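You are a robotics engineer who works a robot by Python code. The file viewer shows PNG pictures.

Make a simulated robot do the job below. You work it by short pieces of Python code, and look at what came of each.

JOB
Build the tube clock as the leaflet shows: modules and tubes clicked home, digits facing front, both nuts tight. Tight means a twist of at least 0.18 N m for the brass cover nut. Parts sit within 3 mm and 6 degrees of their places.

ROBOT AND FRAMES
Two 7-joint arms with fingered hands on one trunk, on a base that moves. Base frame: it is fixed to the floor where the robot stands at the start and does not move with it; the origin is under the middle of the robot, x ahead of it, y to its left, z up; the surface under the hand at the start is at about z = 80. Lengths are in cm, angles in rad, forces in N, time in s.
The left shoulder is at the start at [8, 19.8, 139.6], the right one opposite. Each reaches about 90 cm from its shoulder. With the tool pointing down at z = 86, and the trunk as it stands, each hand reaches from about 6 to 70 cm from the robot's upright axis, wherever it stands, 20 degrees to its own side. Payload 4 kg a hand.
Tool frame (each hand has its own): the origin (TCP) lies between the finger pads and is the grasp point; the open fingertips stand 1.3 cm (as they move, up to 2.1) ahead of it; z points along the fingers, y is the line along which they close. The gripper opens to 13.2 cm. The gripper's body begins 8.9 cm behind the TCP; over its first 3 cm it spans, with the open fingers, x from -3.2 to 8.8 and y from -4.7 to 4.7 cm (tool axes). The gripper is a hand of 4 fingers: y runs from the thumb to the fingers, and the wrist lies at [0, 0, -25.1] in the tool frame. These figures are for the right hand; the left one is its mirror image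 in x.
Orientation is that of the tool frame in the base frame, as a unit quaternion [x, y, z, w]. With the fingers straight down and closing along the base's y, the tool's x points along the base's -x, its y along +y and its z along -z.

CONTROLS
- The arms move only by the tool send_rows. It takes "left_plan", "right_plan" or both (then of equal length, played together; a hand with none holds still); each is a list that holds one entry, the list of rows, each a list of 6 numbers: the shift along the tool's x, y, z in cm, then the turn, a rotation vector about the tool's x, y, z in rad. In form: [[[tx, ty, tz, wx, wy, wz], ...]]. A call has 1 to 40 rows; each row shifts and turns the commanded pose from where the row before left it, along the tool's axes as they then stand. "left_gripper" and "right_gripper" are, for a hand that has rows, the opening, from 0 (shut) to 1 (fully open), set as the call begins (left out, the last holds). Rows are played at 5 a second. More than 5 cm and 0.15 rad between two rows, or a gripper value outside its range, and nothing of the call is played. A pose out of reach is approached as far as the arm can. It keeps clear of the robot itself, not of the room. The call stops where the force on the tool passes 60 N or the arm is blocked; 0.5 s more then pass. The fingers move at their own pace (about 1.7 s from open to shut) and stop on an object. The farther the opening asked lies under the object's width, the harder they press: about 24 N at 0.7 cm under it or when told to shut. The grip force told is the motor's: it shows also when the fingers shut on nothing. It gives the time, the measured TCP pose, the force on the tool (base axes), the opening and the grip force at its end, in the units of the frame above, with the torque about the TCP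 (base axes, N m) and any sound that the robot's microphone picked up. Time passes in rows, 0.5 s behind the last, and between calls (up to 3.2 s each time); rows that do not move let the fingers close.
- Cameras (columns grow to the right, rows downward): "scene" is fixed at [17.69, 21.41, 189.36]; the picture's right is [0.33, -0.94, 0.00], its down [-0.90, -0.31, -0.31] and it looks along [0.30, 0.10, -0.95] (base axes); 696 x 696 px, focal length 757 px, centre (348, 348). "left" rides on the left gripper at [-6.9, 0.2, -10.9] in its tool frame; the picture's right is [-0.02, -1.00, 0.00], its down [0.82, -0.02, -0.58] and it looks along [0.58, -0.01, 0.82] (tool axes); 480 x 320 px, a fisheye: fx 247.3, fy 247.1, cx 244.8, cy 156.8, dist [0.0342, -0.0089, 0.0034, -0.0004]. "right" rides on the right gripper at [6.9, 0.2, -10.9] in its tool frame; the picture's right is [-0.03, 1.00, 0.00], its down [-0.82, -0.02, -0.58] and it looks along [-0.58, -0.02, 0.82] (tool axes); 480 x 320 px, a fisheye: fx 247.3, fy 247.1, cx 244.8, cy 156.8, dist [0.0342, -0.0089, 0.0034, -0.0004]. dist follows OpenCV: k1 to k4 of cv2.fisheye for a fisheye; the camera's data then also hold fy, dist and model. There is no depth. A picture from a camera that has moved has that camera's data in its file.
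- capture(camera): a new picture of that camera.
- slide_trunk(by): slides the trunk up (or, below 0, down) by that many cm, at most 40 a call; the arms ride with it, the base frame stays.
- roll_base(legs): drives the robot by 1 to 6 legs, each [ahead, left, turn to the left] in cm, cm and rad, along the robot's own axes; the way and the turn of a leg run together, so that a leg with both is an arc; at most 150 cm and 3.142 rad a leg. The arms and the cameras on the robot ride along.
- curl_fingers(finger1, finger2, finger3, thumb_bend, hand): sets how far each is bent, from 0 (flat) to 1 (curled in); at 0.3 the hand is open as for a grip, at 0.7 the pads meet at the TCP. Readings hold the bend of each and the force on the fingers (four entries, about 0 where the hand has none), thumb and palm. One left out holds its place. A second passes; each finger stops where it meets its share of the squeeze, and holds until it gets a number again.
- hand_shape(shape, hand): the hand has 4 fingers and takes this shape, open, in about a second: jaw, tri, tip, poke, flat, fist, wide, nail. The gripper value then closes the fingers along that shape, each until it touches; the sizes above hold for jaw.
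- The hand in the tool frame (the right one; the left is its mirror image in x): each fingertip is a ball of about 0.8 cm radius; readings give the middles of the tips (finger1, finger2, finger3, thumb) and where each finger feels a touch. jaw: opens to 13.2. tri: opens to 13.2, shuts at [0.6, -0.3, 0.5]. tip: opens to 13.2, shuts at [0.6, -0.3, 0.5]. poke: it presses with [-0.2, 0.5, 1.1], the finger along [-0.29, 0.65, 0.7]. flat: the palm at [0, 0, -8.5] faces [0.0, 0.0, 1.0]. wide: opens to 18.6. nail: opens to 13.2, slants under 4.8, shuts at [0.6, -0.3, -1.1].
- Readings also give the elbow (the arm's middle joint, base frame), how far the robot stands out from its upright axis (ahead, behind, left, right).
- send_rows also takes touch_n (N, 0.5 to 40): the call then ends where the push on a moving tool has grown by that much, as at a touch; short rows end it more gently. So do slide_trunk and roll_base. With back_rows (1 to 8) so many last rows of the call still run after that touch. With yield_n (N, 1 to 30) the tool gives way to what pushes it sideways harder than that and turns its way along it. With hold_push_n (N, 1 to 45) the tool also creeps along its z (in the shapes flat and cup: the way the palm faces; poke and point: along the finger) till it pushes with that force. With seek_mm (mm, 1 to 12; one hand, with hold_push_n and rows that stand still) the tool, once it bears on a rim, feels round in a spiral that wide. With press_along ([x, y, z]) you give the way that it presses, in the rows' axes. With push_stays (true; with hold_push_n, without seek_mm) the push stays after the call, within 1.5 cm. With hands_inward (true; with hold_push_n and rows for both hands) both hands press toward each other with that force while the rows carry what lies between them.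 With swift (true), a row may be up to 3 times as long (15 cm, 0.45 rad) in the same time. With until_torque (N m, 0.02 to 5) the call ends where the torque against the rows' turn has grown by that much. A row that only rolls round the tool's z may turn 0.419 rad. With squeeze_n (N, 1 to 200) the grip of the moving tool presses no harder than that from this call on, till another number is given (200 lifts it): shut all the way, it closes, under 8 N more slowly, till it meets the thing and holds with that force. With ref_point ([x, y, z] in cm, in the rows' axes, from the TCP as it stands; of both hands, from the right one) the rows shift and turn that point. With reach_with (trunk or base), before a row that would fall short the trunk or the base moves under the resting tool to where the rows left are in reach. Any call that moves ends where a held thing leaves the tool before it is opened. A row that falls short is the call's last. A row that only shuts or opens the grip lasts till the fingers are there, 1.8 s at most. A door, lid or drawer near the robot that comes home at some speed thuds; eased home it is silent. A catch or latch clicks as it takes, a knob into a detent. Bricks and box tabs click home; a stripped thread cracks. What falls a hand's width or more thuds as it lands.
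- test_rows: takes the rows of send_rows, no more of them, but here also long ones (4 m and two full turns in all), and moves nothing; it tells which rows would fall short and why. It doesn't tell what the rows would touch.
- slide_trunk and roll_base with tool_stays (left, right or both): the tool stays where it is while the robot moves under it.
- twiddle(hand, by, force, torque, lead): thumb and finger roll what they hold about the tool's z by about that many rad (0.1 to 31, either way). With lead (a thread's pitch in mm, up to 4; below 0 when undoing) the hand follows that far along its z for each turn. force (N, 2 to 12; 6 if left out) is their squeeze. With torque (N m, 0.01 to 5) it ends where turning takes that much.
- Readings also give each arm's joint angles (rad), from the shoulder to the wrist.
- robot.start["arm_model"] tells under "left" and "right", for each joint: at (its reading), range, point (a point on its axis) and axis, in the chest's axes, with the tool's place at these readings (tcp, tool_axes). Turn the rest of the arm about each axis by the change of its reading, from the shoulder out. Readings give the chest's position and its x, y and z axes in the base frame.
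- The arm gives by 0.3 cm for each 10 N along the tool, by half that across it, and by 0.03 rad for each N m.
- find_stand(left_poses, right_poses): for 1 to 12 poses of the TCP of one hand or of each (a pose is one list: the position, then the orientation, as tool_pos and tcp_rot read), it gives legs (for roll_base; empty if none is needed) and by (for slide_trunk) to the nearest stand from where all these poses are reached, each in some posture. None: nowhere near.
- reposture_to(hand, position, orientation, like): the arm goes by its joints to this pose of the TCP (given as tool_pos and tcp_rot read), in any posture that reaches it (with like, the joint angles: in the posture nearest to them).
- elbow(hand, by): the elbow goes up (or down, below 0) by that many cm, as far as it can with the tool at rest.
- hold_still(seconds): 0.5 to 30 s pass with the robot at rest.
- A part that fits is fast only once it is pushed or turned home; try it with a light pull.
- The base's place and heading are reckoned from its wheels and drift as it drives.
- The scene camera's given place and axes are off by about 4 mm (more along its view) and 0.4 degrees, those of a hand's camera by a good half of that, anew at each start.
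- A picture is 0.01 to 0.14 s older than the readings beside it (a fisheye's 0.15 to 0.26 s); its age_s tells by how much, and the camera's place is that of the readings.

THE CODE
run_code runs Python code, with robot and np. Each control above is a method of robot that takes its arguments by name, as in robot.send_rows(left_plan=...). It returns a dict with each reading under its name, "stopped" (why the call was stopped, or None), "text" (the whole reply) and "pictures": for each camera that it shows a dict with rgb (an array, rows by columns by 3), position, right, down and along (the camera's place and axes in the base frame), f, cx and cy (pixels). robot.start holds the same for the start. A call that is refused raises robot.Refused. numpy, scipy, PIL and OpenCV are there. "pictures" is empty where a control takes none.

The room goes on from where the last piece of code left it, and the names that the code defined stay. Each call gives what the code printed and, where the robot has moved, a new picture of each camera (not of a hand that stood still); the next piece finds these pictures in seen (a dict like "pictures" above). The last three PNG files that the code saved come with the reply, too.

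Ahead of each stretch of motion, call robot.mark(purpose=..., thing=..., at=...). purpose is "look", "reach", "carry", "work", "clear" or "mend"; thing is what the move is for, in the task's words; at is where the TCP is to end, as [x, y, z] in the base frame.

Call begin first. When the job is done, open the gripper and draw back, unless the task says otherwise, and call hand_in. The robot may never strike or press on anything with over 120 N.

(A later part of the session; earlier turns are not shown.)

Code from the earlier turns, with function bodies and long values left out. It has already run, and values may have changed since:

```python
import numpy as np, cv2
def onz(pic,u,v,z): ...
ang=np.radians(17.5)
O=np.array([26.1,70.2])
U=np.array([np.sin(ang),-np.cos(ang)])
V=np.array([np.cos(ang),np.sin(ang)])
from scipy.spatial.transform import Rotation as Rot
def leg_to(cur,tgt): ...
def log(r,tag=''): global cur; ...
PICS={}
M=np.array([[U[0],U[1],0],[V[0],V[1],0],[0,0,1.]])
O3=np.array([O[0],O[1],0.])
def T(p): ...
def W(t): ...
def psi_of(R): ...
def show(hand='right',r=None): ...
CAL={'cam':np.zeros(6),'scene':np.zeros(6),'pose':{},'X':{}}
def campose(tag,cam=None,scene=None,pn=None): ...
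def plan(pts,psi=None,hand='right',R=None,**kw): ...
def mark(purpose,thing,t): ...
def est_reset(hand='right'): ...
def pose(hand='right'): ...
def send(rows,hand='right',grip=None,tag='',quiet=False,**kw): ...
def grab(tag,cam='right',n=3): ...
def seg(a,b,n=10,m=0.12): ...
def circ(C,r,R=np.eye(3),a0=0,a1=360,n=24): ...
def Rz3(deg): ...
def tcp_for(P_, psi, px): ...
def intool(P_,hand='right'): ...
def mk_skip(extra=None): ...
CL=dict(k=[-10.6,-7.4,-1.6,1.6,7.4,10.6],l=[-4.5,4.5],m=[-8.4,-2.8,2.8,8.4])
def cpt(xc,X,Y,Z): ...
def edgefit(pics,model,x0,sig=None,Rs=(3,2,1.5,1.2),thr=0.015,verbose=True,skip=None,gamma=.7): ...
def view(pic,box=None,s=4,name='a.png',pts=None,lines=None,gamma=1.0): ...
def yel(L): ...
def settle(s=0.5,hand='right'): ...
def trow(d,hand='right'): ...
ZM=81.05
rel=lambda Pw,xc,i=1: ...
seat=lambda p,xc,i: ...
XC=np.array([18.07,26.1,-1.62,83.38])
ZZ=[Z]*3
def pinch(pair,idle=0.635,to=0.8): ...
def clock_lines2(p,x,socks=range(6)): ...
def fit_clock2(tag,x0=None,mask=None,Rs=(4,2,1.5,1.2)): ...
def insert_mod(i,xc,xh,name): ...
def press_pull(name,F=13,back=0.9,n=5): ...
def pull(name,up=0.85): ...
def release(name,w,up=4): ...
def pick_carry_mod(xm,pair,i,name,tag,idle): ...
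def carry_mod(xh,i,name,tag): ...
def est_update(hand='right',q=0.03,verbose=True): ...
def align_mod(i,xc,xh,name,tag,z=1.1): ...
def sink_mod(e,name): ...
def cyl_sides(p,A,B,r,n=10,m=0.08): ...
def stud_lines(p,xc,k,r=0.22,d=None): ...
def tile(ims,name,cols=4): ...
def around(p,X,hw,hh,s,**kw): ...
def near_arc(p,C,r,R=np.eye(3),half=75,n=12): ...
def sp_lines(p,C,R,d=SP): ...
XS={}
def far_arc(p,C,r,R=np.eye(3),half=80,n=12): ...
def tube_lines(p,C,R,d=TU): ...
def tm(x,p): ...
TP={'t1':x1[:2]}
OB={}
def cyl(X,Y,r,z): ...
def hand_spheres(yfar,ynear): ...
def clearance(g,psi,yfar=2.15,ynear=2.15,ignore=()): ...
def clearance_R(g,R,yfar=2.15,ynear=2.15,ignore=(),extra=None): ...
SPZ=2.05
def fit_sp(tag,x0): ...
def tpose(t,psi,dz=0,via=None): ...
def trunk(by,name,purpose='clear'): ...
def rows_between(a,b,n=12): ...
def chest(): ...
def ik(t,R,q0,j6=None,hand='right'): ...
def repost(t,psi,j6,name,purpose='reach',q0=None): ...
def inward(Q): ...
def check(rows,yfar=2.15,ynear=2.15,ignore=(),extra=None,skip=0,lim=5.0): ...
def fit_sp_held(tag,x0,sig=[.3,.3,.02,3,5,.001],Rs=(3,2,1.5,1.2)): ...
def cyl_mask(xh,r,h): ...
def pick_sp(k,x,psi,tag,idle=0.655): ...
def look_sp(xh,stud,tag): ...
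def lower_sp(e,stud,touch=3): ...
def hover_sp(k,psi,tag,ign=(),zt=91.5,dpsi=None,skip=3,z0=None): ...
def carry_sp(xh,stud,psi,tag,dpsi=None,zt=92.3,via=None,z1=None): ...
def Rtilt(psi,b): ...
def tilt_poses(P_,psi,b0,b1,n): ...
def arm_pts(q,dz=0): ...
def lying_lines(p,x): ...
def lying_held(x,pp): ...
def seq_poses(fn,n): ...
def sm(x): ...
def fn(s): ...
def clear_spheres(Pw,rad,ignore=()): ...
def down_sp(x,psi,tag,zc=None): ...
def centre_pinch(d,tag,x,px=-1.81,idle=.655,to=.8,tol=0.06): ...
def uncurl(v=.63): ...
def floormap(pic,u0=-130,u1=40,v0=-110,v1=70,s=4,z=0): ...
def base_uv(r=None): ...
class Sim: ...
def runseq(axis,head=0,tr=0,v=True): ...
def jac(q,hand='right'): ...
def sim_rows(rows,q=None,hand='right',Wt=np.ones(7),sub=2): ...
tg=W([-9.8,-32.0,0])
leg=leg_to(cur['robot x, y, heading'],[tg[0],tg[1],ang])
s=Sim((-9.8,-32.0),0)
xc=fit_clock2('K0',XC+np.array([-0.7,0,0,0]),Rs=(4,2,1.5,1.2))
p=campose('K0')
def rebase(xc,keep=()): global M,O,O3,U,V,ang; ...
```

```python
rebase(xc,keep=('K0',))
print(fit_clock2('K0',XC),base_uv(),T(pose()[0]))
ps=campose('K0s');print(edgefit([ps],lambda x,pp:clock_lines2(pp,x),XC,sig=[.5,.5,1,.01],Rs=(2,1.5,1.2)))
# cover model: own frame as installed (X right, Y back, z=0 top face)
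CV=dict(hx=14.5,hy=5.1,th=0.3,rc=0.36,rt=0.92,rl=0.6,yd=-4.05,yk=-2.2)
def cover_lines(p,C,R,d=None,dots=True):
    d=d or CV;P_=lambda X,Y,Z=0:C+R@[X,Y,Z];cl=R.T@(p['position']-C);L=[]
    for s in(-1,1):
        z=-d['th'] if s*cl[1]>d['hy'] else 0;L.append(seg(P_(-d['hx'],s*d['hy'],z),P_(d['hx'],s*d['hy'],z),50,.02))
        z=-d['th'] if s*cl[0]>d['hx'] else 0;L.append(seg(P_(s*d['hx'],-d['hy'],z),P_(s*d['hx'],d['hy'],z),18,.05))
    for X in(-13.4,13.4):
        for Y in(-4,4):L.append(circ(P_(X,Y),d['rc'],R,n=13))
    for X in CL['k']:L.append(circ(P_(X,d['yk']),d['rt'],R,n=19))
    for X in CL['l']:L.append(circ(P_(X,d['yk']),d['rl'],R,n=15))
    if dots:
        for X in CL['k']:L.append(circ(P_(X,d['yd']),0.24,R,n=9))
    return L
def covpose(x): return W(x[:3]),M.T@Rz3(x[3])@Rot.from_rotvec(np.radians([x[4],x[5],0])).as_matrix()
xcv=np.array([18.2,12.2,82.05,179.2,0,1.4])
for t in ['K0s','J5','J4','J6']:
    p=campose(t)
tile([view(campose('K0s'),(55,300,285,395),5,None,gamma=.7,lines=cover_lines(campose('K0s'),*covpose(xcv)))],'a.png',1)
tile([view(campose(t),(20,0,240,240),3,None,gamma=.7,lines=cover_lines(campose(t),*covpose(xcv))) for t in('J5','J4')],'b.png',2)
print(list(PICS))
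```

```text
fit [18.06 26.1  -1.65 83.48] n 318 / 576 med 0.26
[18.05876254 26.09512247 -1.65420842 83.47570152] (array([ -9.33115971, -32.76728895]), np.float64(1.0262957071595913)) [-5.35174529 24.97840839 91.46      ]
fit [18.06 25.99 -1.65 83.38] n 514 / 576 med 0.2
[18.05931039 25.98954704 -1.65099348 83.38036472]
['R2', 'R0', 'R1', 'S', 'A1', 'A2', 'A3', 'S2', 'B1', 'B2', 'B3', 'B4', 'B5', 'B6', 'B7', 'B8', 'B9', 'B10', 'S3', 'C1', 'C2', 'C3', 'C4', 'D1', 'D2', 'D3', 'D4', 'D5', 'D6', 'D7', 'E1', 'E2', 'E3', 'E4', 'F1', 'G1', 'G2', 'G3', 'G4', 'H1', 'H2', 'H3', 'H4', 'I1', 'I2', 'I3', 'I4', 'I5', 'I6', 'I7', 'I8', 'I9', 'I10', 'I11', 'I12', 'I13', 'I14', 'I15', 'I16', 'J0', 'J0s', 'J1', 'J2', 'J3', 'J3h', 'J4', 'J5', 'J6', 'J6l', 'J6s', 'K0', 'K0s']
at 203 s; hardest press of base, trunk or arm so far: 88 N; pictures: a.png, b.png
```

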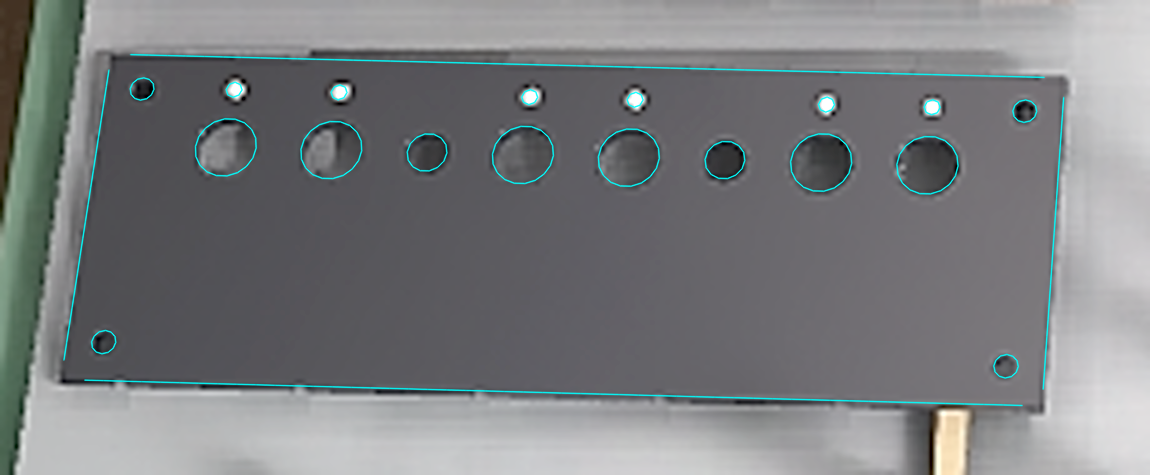

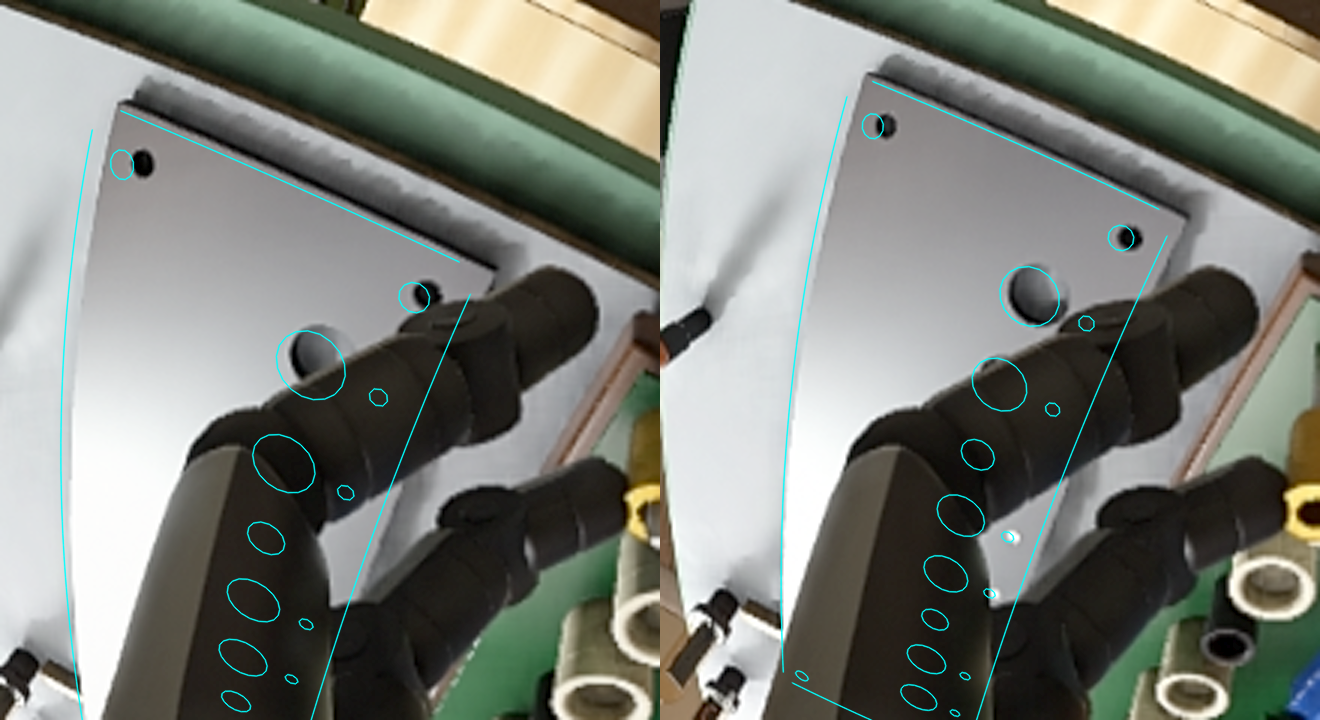

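```python
keys=['hx','hy','th','rc','rt','rl','yd','yk']
def cm_(x,p): return cover_lines(p,*covpose(x),dict(zip(keys,x[6:])))
tags=['K0s','J4','J5','J6'];pics=[campose(t) for t in tags]
x0=np.r_[18.2,12.2,81.8,179.2,0,2.2,[CV[k] for k in keys]]
xf=edgefit(pics,cm_,x0,sig=[.3,.3,.5,1,1,1.5,.2,.2,.1,.1,.1,.1,.2,.1],Rs=(4,3,2,1.5,1.2),skip=mk_skip())
C,R=covpose(xf);print([T(C+R@[X,Y,0]).round(2) for X in(-14.5,14.5) for Y in(-5.1,5.1)])
tile([view(pics[0],(55,300,285,395),5,None,gamma=.7,lines=cm_(xf,pics[0]))],'a.png',1)
tile([view(p,(20,0,240,240),3,None,gamma=.7,lines=cm_(xf,p)) for p in pics[1:3]],'b.png',2)
tile([view(campose('J5'),(40,15,140,75),8,None,gamma=.7),view(campose('J5'),(5,190,75,290),8,None,gamma=.7)],'c.png',2)
```

```text
fit [ 18.21  12.26  81.74 178.93  -1.06   1.88  14.47   5.2    0.36   0.33
   0.93   0.64  -4.07  -2.21] n 592 / 1544 med 0.27
[array([32.79, 17.09, 82.31]), array([32.6 ,  6.89, 82.12]), array([ 3.81, 17.64, 81.36]), array([ 3.62,  7.44, 81.17])]
at 203 s; hardest press of base, trunk or arm so far: 88 N; pictures: a.png, b.png, c.png
```

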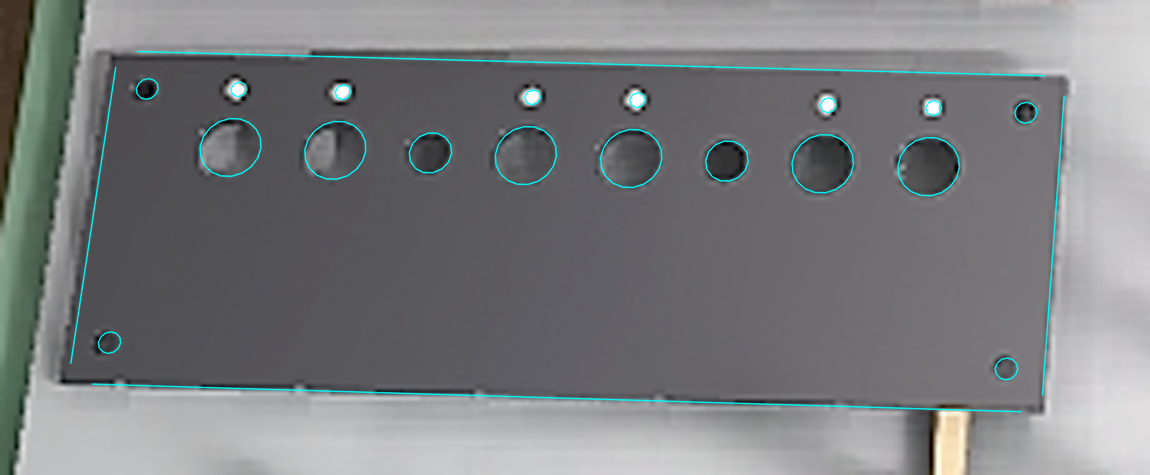

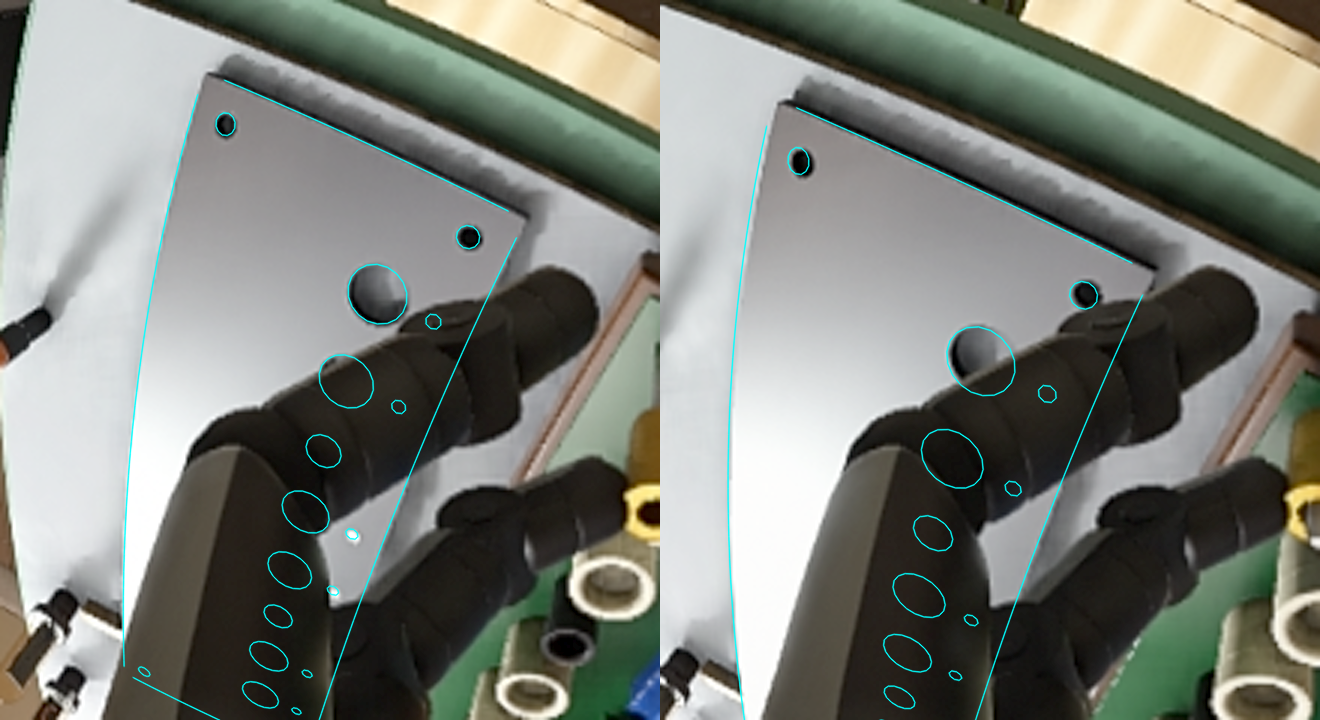

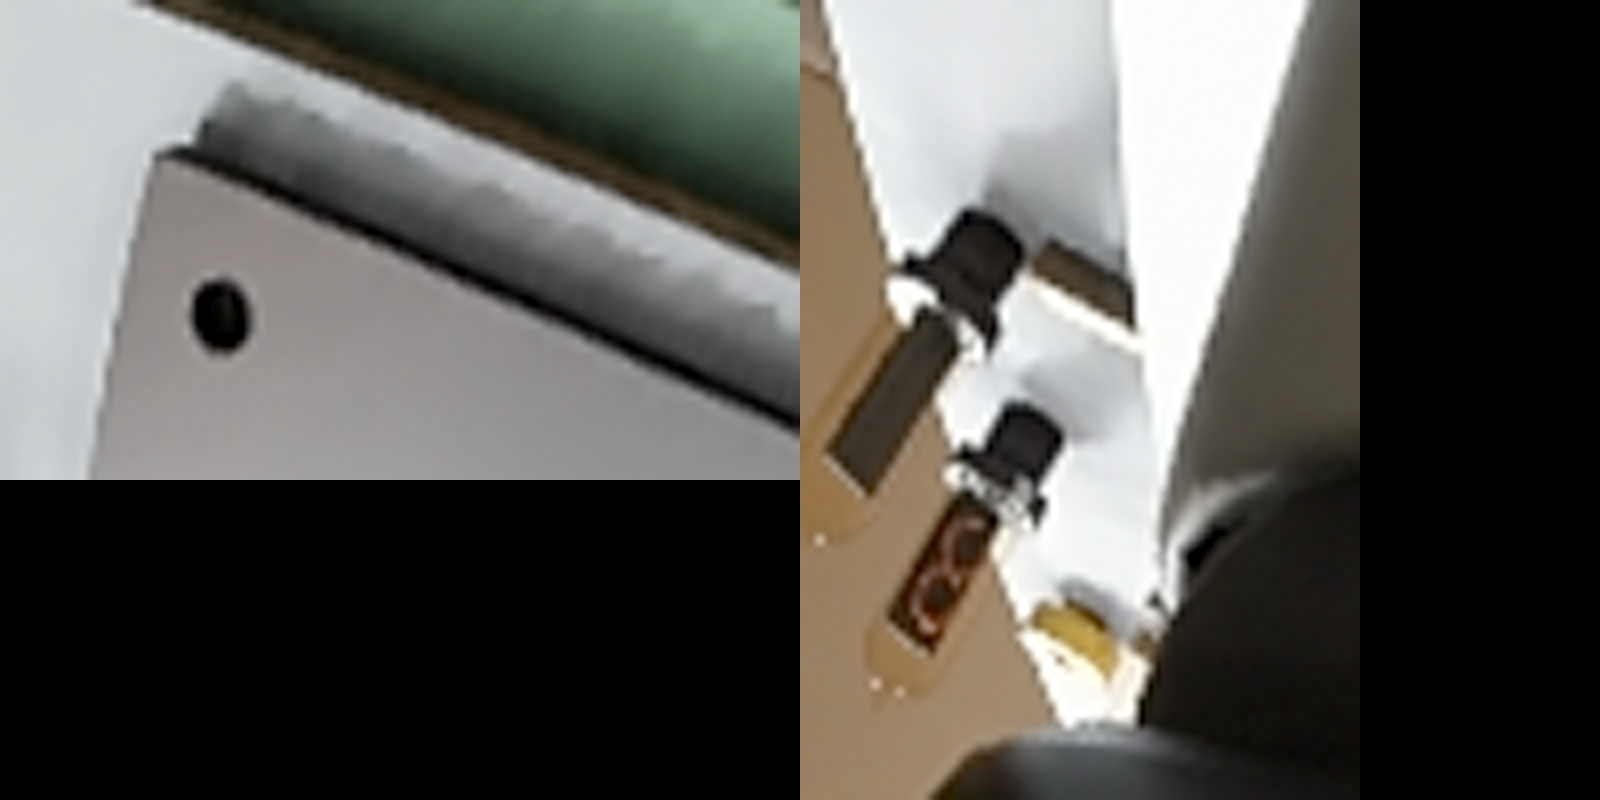

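```python
CV.update(hx=14.5,hy=5.2,th=0.3,rc=0.34,rt=0.93,rl=0.63,yd=-4.07,yk=-2.21);XCV=xf[:6].copy()
def hover_sp(k,psi,tag,ign=(),zt=91.5,dpsi=None,skip=0,via=[]):
    g=tcp_for([XS[k][0],XS[k][1],ZM+SPZ],psi,-1.82);p0=T(pose()[0]);h=g+[0,0,2.2]
    rows=plan(via+[[g[0],g[1],zt],h],psi=psi,dpsi=dpsi,rwin=(.0,.8),rad=2.0)+ZZ
    if not check(rows,2,2,ignore=list(ign),skip=skip):return None
    mark('reach','brass spacer',h);send(rows)
    grab(tag);p=campose(tag);x=fit_sp(tag,XS[k])
    view(p,(190,90,290,200),4,'b.png',lines=sp_lines(p,W([x[0],x[1],ZM]),np.eye(3)));return x
psi=-10
x=hover_sp('sp4',psi,'K1',zt=91.5,dpsi=psi-psi_of(pose()[1]),via=[[22,18,91.5]])
print(x)
```

```text
rows 31 clearance (1.26, 'sp4', 27) inward -0.0 -0.0 j2 min 0.03 j6 max 2.71 j7 -1.56 2.34 | every row is in reach
t=209.1 uvz=[45.92  8.15 85.73] psi=-10.1 tilt=[-0.22  0.14] F=[-0.5 -0.   0.1] Tq=[ 0.02 -0.01  0.01] w=2.42 g=0.2 ff=[0.1, 0.1, 0.0, 0.0, 0.1, 0.0] stop=None
   q [0.85, 0.195, 0.538, 1.018, 2.382, 2.176, -1.415] elbow [ 23.2 -12.8 108.8] chest z 135.55
   >> right joints allow a turn about the tool's z of: [4.363, -1.571] | hardest press of base, trunk or arm so far: 88 N | stops so far: 2
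   meas-cmd [ 0.18 -0.09 -0.07] [ 0.14  0.22 -0.12]
fit [43.95  8.52] n 25 / 56 med 0.14
[43.94756486  8.52286091]
at 209 s; hardest press of base, trunk or arm so far: 88 N; pictures: scene, right, b.png
```

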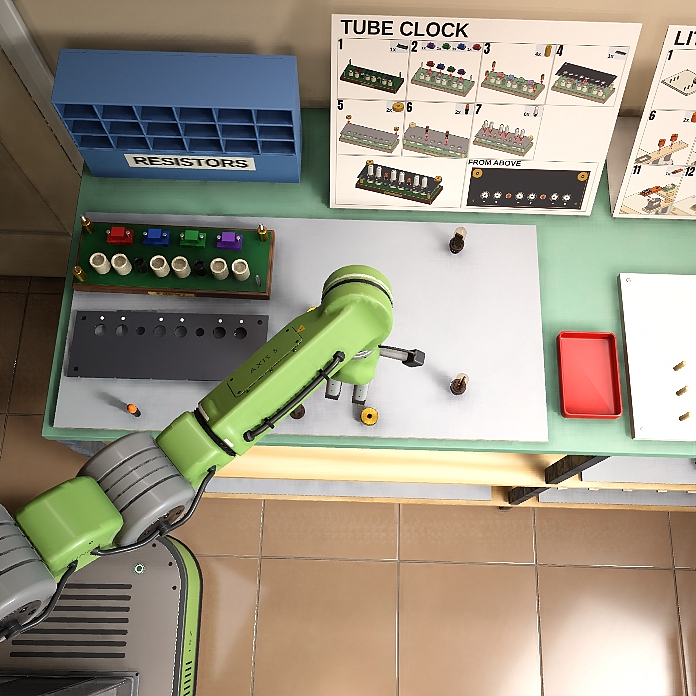

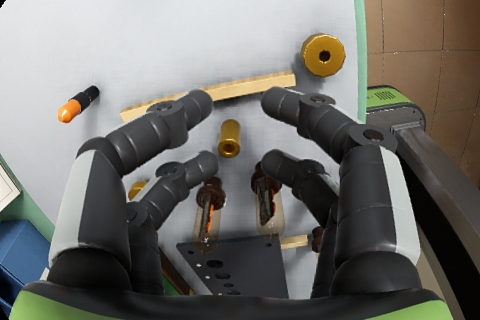

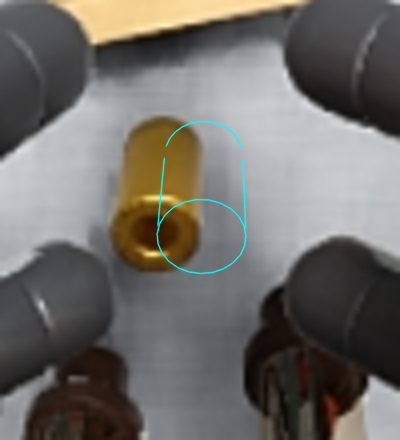

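```python
p=campose('K1')
x=fit_sp('K1',T(onz(p,190+155/4-.5,90+233/4-.5,ZM+2.62))[:2])
ps=campose('K0s')
xs=edgefit([ps],lambda x,pp:sp_lines(pp,W([x[0],x[1],ZM]),np.eye(3)),XS['sp4'][:2],sig=[1,1],Rs=(2,1.5,1.2))
res={}
for k in('t3','t4'):
    res[k]=edgefit([p],lambda x,pp:tube_lines(pp,W([x[0],x[1],ZM]),np.eye(3)),TP[k]+(x-xs),sig=[1,1],skip=mk_skip(),Rs=(4,2,1.5,1.2))
    print(k,res[k]-TP[k])
print('sp4',x-xs)
print('nut2',T(onz(p,325,56,82.3)),T(onz(ps,369.3,416,82.3)))
view(p,(40,20,380,290),4,'a.png',gamma=.8,lines=sp_lines(p,W([x[0],x[1],ZM]),np.eye(3))+sum([tube_lines(p,W([*res[k],ZM]),np.eye(3)) for k in res],[])+cover_lines(p,*covpose(XCV)))
```

```text
fit [44.12  9.23] n 56 / 56 med 0.33
fit [44.02  8.55] n 55 / 56 med 0.31
fit [39.35 11.88] n 61 / 84 med 0.17
t3 [0.0598578  0.60895359]
fit [40.08  7.38] n 54 / 84 med 0.22
t4 [0.07640593 0.56413961]
sp4 [0.09697696 0.67536386]
nut2 [48.48841449  2.54451673 82.3       ] [48.31078256  1.86087274 82.3       ]
at 209 s; hardest press of base, trunk or arm so far: 88 N; pictures: a.png
```

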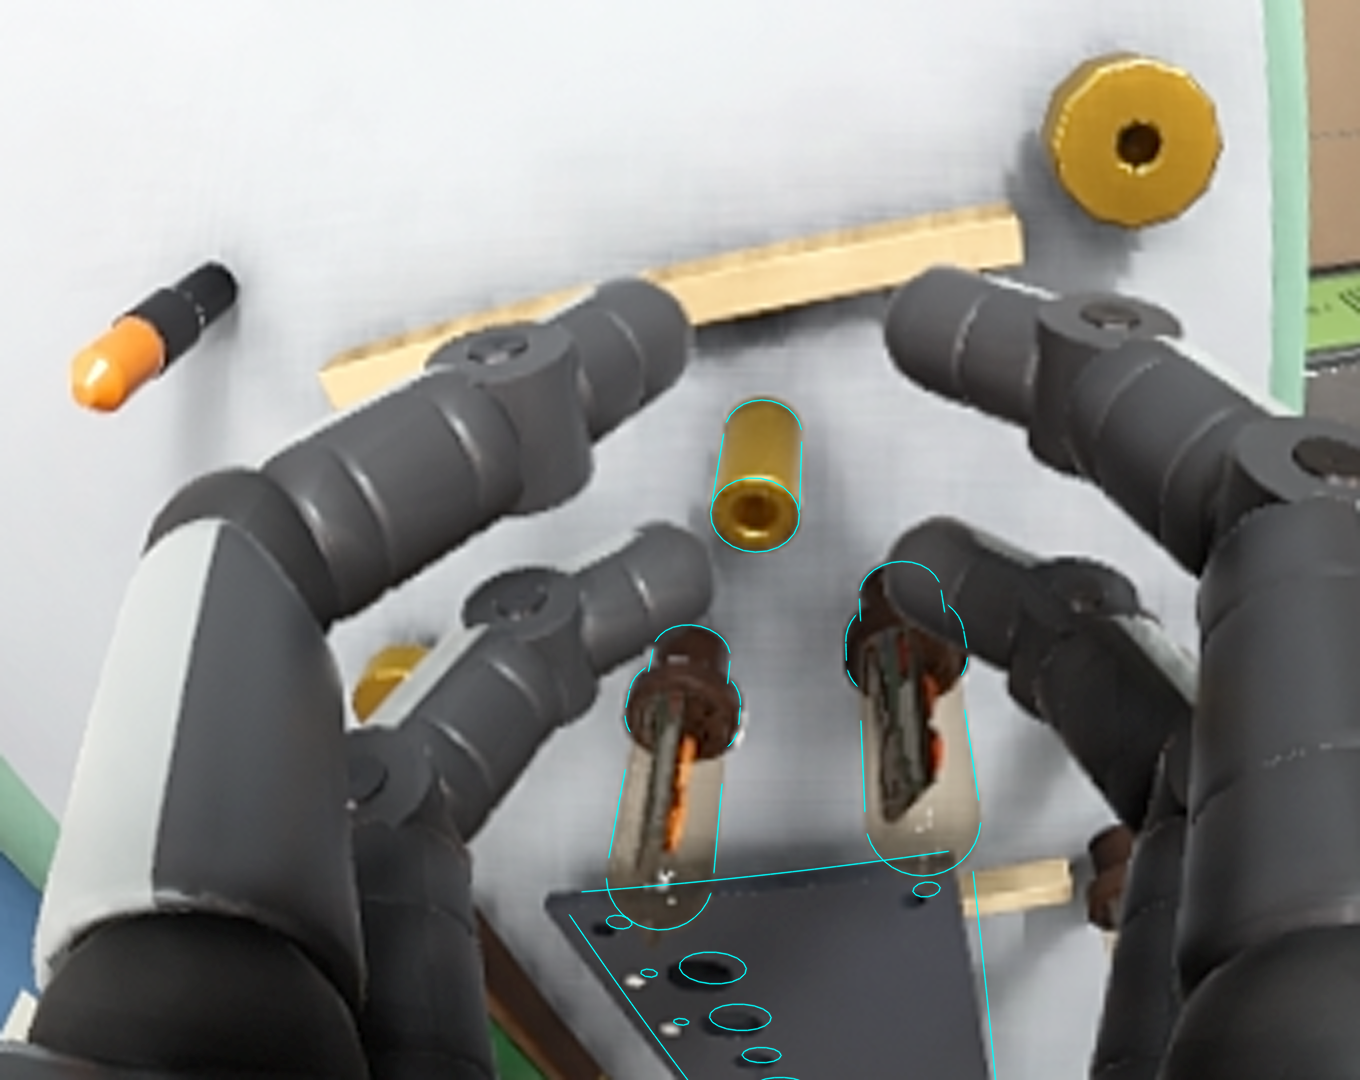

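```python
xw=W([x[0],x[1],ZM]);rebase(np.array([17.88,26.34,-0.72,83.38]),keep=('K0','K1'));x=T(xw)[:2];print(x,base_uv())
psi=psi_of(pose()[1]);print(psi)
g=tcp_for([x[0],x[1],ZM+SPZ],psi,-1.82);print(clearance(g,psi,2,2,ignore=['sp4']))
x,d=down_sp(x,psi,'K2')
```

```text
[44.03410598  8.57552901] (array([-10.1104128 , -32.57943606]), np.float64(0.24088726618575473))
-10.95166794597937
(0.35, 'stick')
t=210.6 uvz=[45.97  8.36 83.41] psi=-11.0 tilt=[-0.22  0.14] F=[-0.5  0.5  1.2] Tq=[ 0.   -0.02  0.01] w=2.42 g=0.2 ff=[0.0, 0.0, 0.1, 0.0, 0.0, 0.1] stop=None
   q [0.84, 0.244, 0.459, 0.977, 2.443, 2.072, -1.346] elbow [ 23.1 -12.4 108.8] chest z 135.55
   >> right joints allow a turn about the tool's z of: [4.363, -1.745] | hardest press of base, trunk or arm so far: 88 N | stops so far: 2
   meas-cmd [ 0.15  0.13 -0.19] [ 0.14  0.22 -0.07]
[[1.78, 1.96, 0.63], [-1.85, 1.95, 0.54], [-1.81, -1.91, 0.46], [1.79, -1.98, 0.47]]
fit [43.99  8.6 ] n 55 / 56 med 0.3
spacer in tool [-1.91  0.04  0.44]
at 211 s; hardest press of base, trunk or arm so far: 88 N; pictures: scene, right, b.png
```

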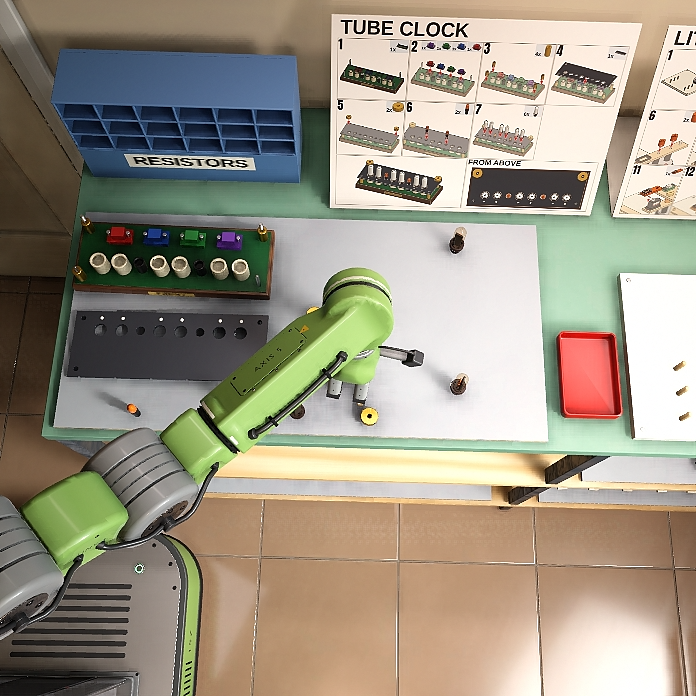

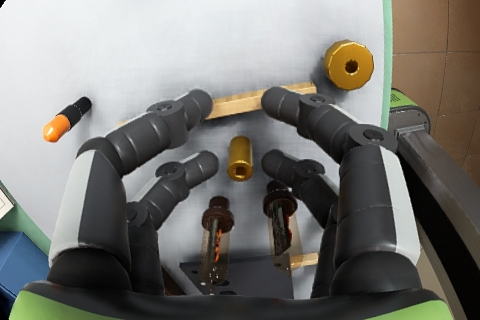

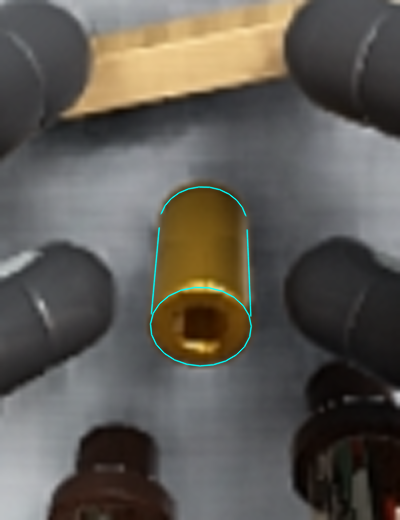

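```python
p=campose('K2')
x_=edgefit([p],lambda x,pp:sp_lines(pp,W(x),np.eye(3)),[x[0],x[1],ZM],sig=[1,1,.3],skip=mk_skip(),Rs=(2,1.5,1.2));d=intool(x_+[0,0,SPZ]);print(d)
for t in('J3','J1','K1'):
    pp=campose(t);x0=XS['sp3'][:2] if t[0]=='J' else x
    print(t);edgefit([pp],lambda x,pp:sp_lines(pp,W(x),np.eye(3)),[x0[0]+.1*(t[0]=='J'),x0[1]-.1*(t[0]=='J'),ZM],sig=[1,1,.3],skip=mk_skip(),Rs=(3,2,1.5,1.2))
```

```text
fit [44.1   8.57 81.18] n 52 / 56 med 0.21
[-1.79577353  0.04153365  0.31414234]
J3
fit [69.17 12.48 81.02] n 56 / 56 med 0.13
J1
fit [69.15 12.57 81.05] n 52 / 56 med 0.21
K1
fit [44.04  8.57 81.06] n 56 / 56 med 0.33
at 211 s; hardest press of base, trunk or arm so far: 88 N; pictures: none, as the robot has not moved
```

```python
ok=pinch('far',.655);grab('K3');xh,m=fit_sp_held('K3',[-1.8,0,2.37,0,0,0]);p=campose('K3');view(p,(190,90,290,220),4,'c.png',lines=yel(m(xh,p)))
OB.pop('sp4',None)
if ok and abs(xh[0]+1.8)<.2 and max(abs(xh[3]),abs(xh[4]))<5:
    out=carry_sp(xh,'FR',-15,'K4',zt=91.8);print(out)
```

```text
pinch ff [0.1, 6.9, 6.8, 0.0, 0.0, 0.1] tips [[1.77, 1.61, 0.48], [-1.82, 1.18, 0.33], [-1.78, -1.28, 0.3], [1.75, -1.57, 0.48]] touch [None, [-1.74, 0.81, 0.38], [-1.55, -0.59, 0.25], None] F [ 0.2 -0.8  0.2] None
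fit [-1.69  0.06  2.37  0.16 -2.41  0.  ] n 50 / 50 med 0.16
rows 15 clearance (0.92, 'stick', 0) inward -0.0 -0.0 j2 min 0.18 j6 max 2.41 j7 -1.5 -1.03 | every row is in reach
t=214.6 uvz=[32.82 21.44 89.63] psi=-14.6 tilt=[-0.37  0.19] F=[ 0.2 -0.5 -0.5] Tq=[-0.04 -0.02  0.  ] w=1.76 g=6.9 ff=[0.0, 6.5, 6.6, 0.1, 0.0, 0.1] stop=None
   q [0.471, 0.337, 0.497, 0.981, 2.318, 2.281, -1.038] elbow [ 18.9  -6.3 110.9] chest z 135.63
   >> right joints allow a turn about the tool's z of: [4.014, -2.094] | hardest press of base, trunk or arm so far: 88 N | stops so far: 2
   meas-cmd [-0.18  0.1  -0.17] [0.19 0.37 0.41]
fit [-1.58  0.06  2.37 -0.22 -3.23  0.  ] n 49 / 50 med 0.17
fit [18.3  26.12 -1.96 83.36] n 266 / 576 med 0.31
foot - stud top (uvz) [-0.15  0.06  0.53]
(array([-1.58251429e+00,  6.40717193e-02,  2.37262927e+00, -2.15845128e-01,
       -3.22783471e+00,  2.54239217e-08]), array([18.30068141, 26.11755492, -1.95956056, 83.35920846]), array([-0.15306946,  0.05549318,  0.52652244]))
at 215 s; hardest press of base, trunk or arm so far: 88 N; pictures: scene, right, c.png, b.png, a.png
```

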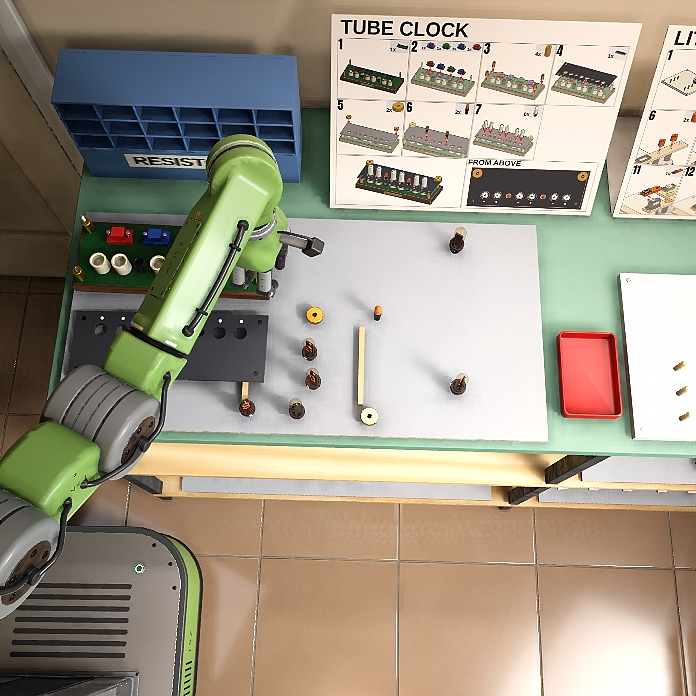

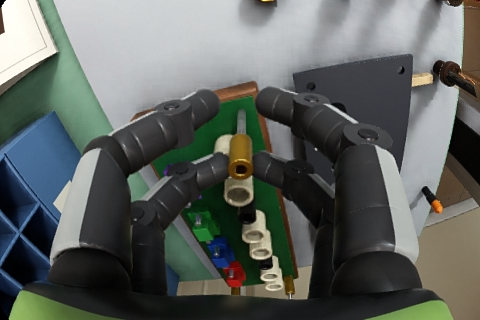

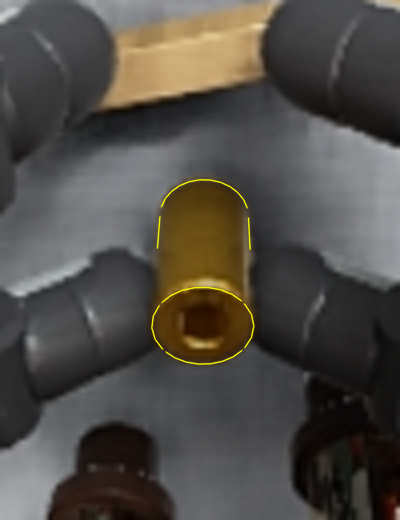

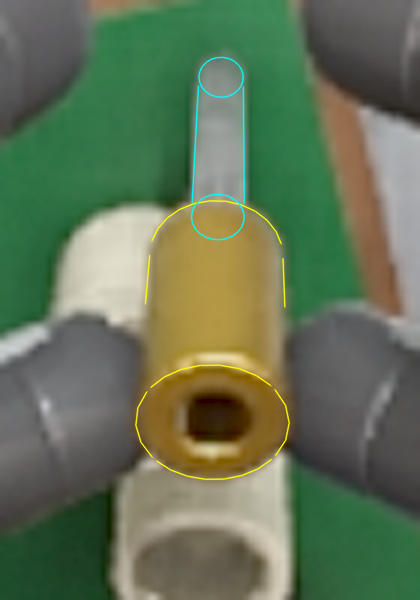

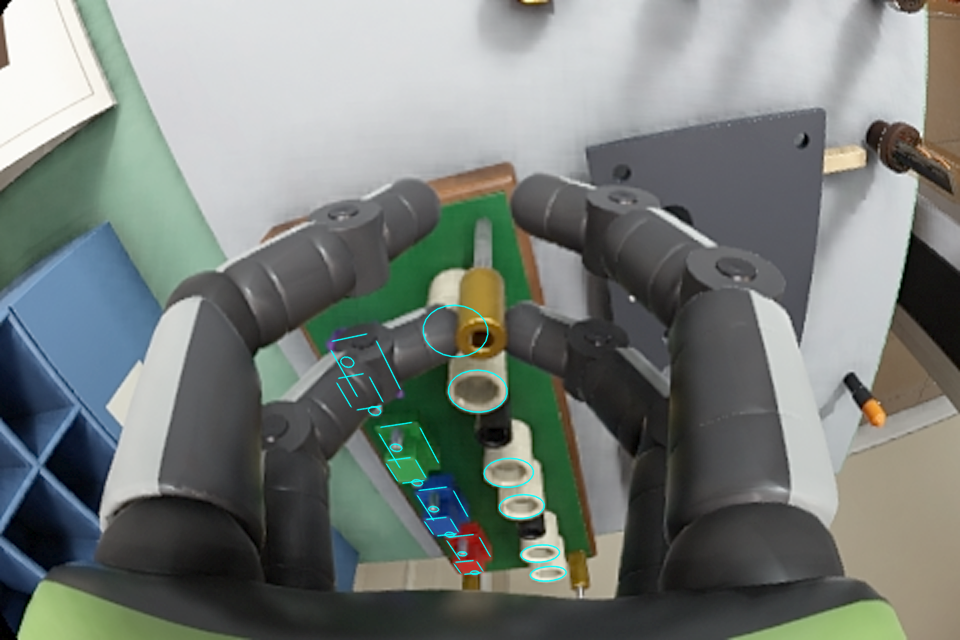

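```python
xh,xc,e=out
dz=lower_sp(e,'FR')
grab('K5');view(campose('K5'),(170,80,310,220),4,'b.png',gamma=.7)
```

```text
t=218.1 uvz=[33.07 21.22 85.58] psi=-14.7 tilt=[-0.31  0.09] F=[-0.7  1.8  0.3] Tq=[ 0.01  0.01 -0.02] w=1.76 g=7.2 ff=[0.0, 7.1, 7.9, 0.0, 0.0, 0.1] stop=None
   q [0.476, 0.367, 0.389, 0.956, 2.421, 2.119, -0.942] elbow [ 19.3  -6.5 110.2] chest z 135.63
   >> right joints allow a turn about the tool's z of: [3.84, -2.094] | hardest press of base, trunk or arm so far: 88 N | stops so far: 2
   meas-cmd [-0.04 -0.1   0.05] [0.04 0.21 0.22]
foot above board -0.15 [[1.77, 1.61, 0.48], [-1.85, 1.18, 0.29], [-1.75, -1.21, 0.3], [1.75, -1.57, 0.48]]
at 218 s; hardest press of base, trunk or arm so far: 88 N; pictures: scene, right, b.png
```

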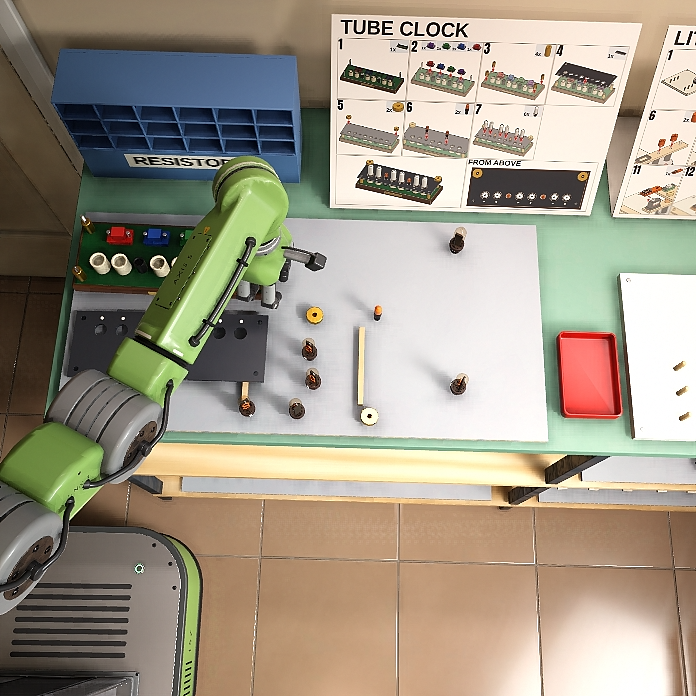

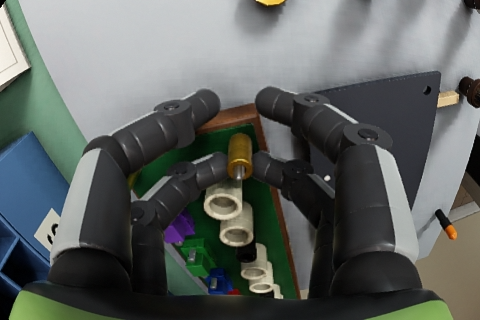

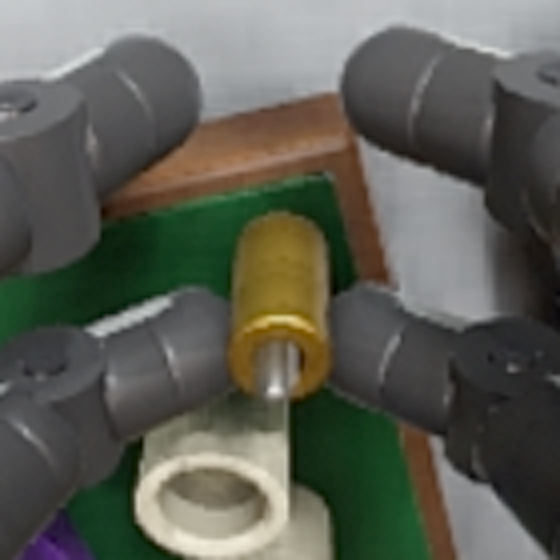

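```python
OB['spFR']=[(*cpt(XC,13.4,-4,0)[:2],0.7,86.0)]
OB['base']=[(*cpt(XC,X,Y,0)[:2],0.5,83.5) for X in np.arange(-14.2,14.3,.4) for Y in(-5.1,5.1)]
p0=T(pose()[0]);up=p0+[0,0,3.3]
mark('clear','brass spacer',up);uncurl(.63)
send(plan([up],step=2.0,v1=1.2),quiet=True)
Cc,Rc=covpose(XCV);GX=-6.8;g=T(Cc+Rc@[GX,0,0]);psi=XCV[3]-180;h=np.r_[g[:2],85.3];print(g,psi)
rows=plan([[g[0],g[1],89],h],psi=psi,rwin=(0,.7),rad=2.0,step=1.8)+ZZ
if check(rows,6.7,6.7):
    mark('reach','cover',h);r=send(rows,grip=11.7/13.2);print(r['right_shape'],r['right_fingertips'])
    grab('L0');p=campose('L0');view(p,None,2.5,'a.png',gamma=.7,lines=cover_lines(p,*covpose(XCV)))
```

```text
open [[1.86, 1.89, 0.65], [-1.83, 1.97, 0.46], [-1.77, -1.96, 0.48], [1.75, -1.99, 0.39]] [0.0, 0.0, 0.1, 0.0, 0.0, 0.0]
[25.0019852  12.13420327 81.96638559] -1.0729952100859634
rows 13 clearance (0.88, 'studFR', 4) inward -0.0 1.1 j2 min -0.17 j6 max 2.46 j7 -1.33 -1.02 | every row is in reach
t=222.8 uvz=[25.01 11.95 85.25] psi=-0.9 tilt=[0.35 0.11] F=[-0.3  0.3  0.1] Tq=[-0.01  0.01  0.  ] w=11.64 g=0.1 ff=[0.0, 0.1, 0.0, 0.0, 0.0, 0.1] stop=None
   q [0.394, -0.152, 0.654, 1.333, 2.285, 2.318, -1.227] elbow [ 13.2 -16.4 106. ] chest z 135.76
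   >> right joints allow a turn about the tool's z of: [4.363, -1.92] | hardest press of base, trunk or arm so far: 88 N | stops so far: 2
   meas-cmd [ 0.01 -0.18 -0.05] [ 0.11 -0.35  0.16]
nail [[1.86, 6.52, 0.5], [-1.82, 6.65, 0.41], [-1.75, -6.61, 0.57], [1.85, -6.74, 0.48]]
at 223 s; hardest press of base, trunk or arm so far: 88 N; pictures: scene, right, a.png
```

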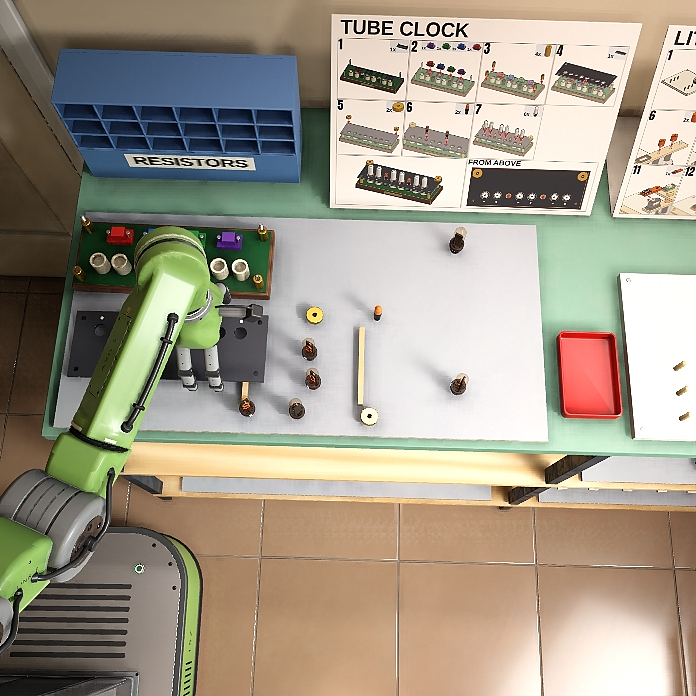

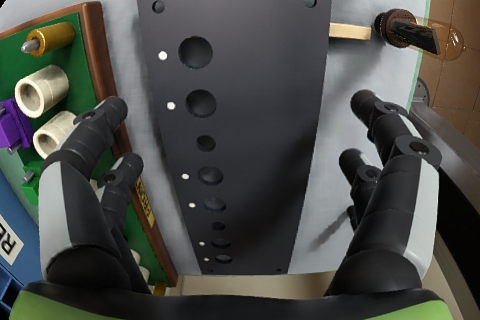

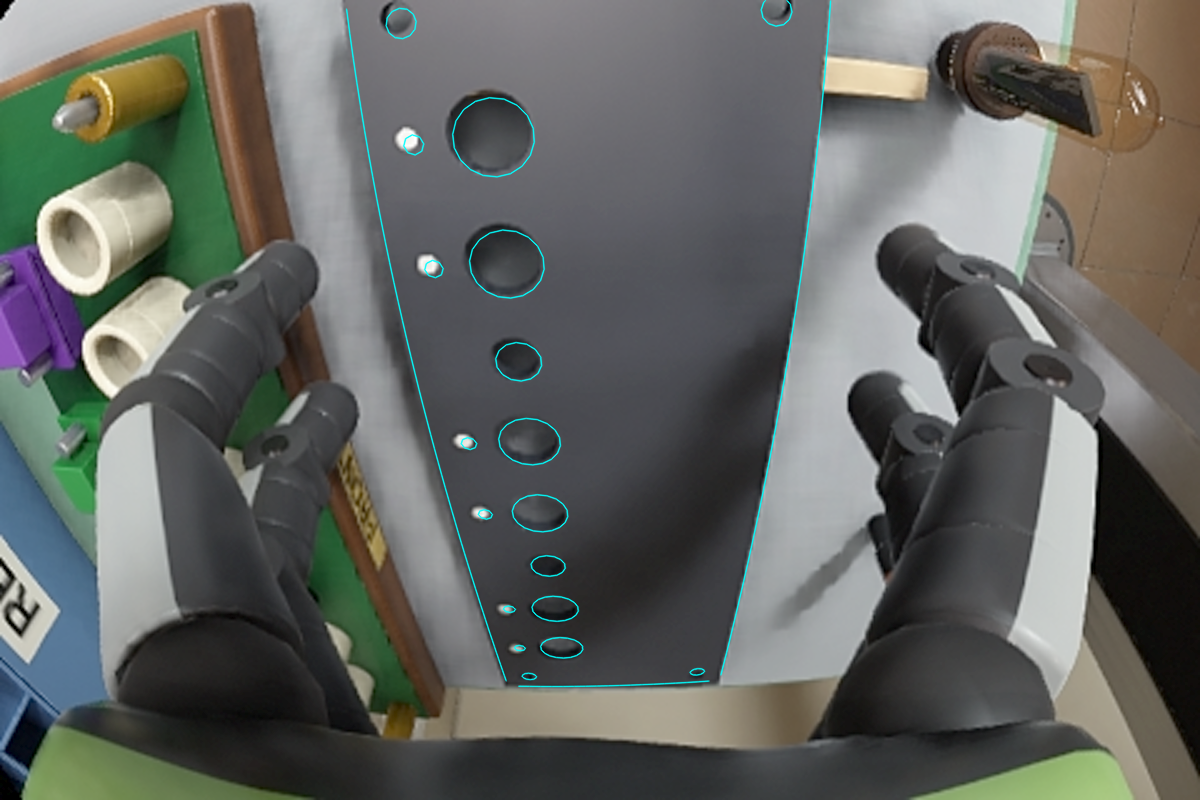

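```python
def cover_lines(p,C,R,d=None,dots=True):
    d=d or CV;P_=lambda X,Y,Z=0:C+R@[X,Y,Z];cl=R.T@(p['position']-C);L=[]
    for s in(-1,1):
        z=-d['th'] if s*cl[1]>d['hy'] else 0;L.append(seg(P_(-d['hx'],s*d['hy'],z),P_(d['hx'],s*d['hy'],z),50,.02))
        z=-d['th'] if s*cl[0]>d['hx'] else 0;L.append(seg(P_(s*d['hx'],-d['hy'],z),P_(s*d['hx'],d['hy'],z),18,.05))
    for X in(-13.4,13.4):
        for Y in(-4,4):L.append(circ(P_(X,Y),d['rc'],R,n=13))
    for X in CL['k']:L.append(circ(P_(X,d['yk']),d['rt'],R,n=19))
    for X in CL['l']:L.append(circ(P_(X,d['yk']),d['rl'],R,n=15))
    if dots:
        for X in CL['k']:L.append(circ(P_(X,d['yd'],d.get('zd',0)),d.get('rd',.24),R,n=9))
    return L
keys=['hx','hy','th','rc','rt','rl','yd','yk','zd','rd'];CV.update(zd=.05,rd=.25)
p=campose('L0')
xf=edgefit([p],cm_,np.r_[XCV[:3]+[.05,.1,0],XCV[3:],[CV[k] for k in keys]],sig=[.3,.3,.5,1,1,1.5,.1,.1,.01,.1,.1,.1,.2,.1,.1,.05],Rs=(3,2,1.5,1.2),skip=mk_skip())
C,R=covpose(xf);print([T(C+R@[X,Y,0]).round(2) for X in(-14.5,14.5) for Y in(-5.2,5.2)])
print('in tool',[intool(T(C+R@[X,Y,0])).round(2) for X in(-8.6,-5) for Y in(-xf[7],xf[7])])
view(p,(120,0,350,290),4,'a.png',gamma=.6,lines=cm_(xf,p))
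tile([view(p,(145,0,225,75),8,None,gamma=.5),view(p,(0,0,90,130),6,None,gamma=.7)],'b.png',2)
```

```text
fit [ 1.8350e+01  1.2360e+01  8.1880e+01  1.7885e+02 -3.0000e-02  1.6500e+00
  1.4530e+01  5.2000e+00  3.0000e-01  3.6000e-01  9.6000e-01  6.6000e-01
 -4.1000e+00 -2.2000e+00  2.0000e-02  2.6000e-01] n 338 / 386 med 0.11
[array([32.95, 17.27, 82.3 ]), array([32.74,  6.87, 82.29]), array([ 3.97, 17.85, 81.46]), array([ 3.76,  7.45, 81.46])]
in tool [array([ 1.95, -5.33,  3.17]), array([1.93, 5.08, 3.17]), array([-1.65, -5.33,  3.26]), array([-1.67,  5.07,  3.27])]
at 223 s; hardest press of base, trunk or arm so far: 88 N; pictures: a.png, b.png
```

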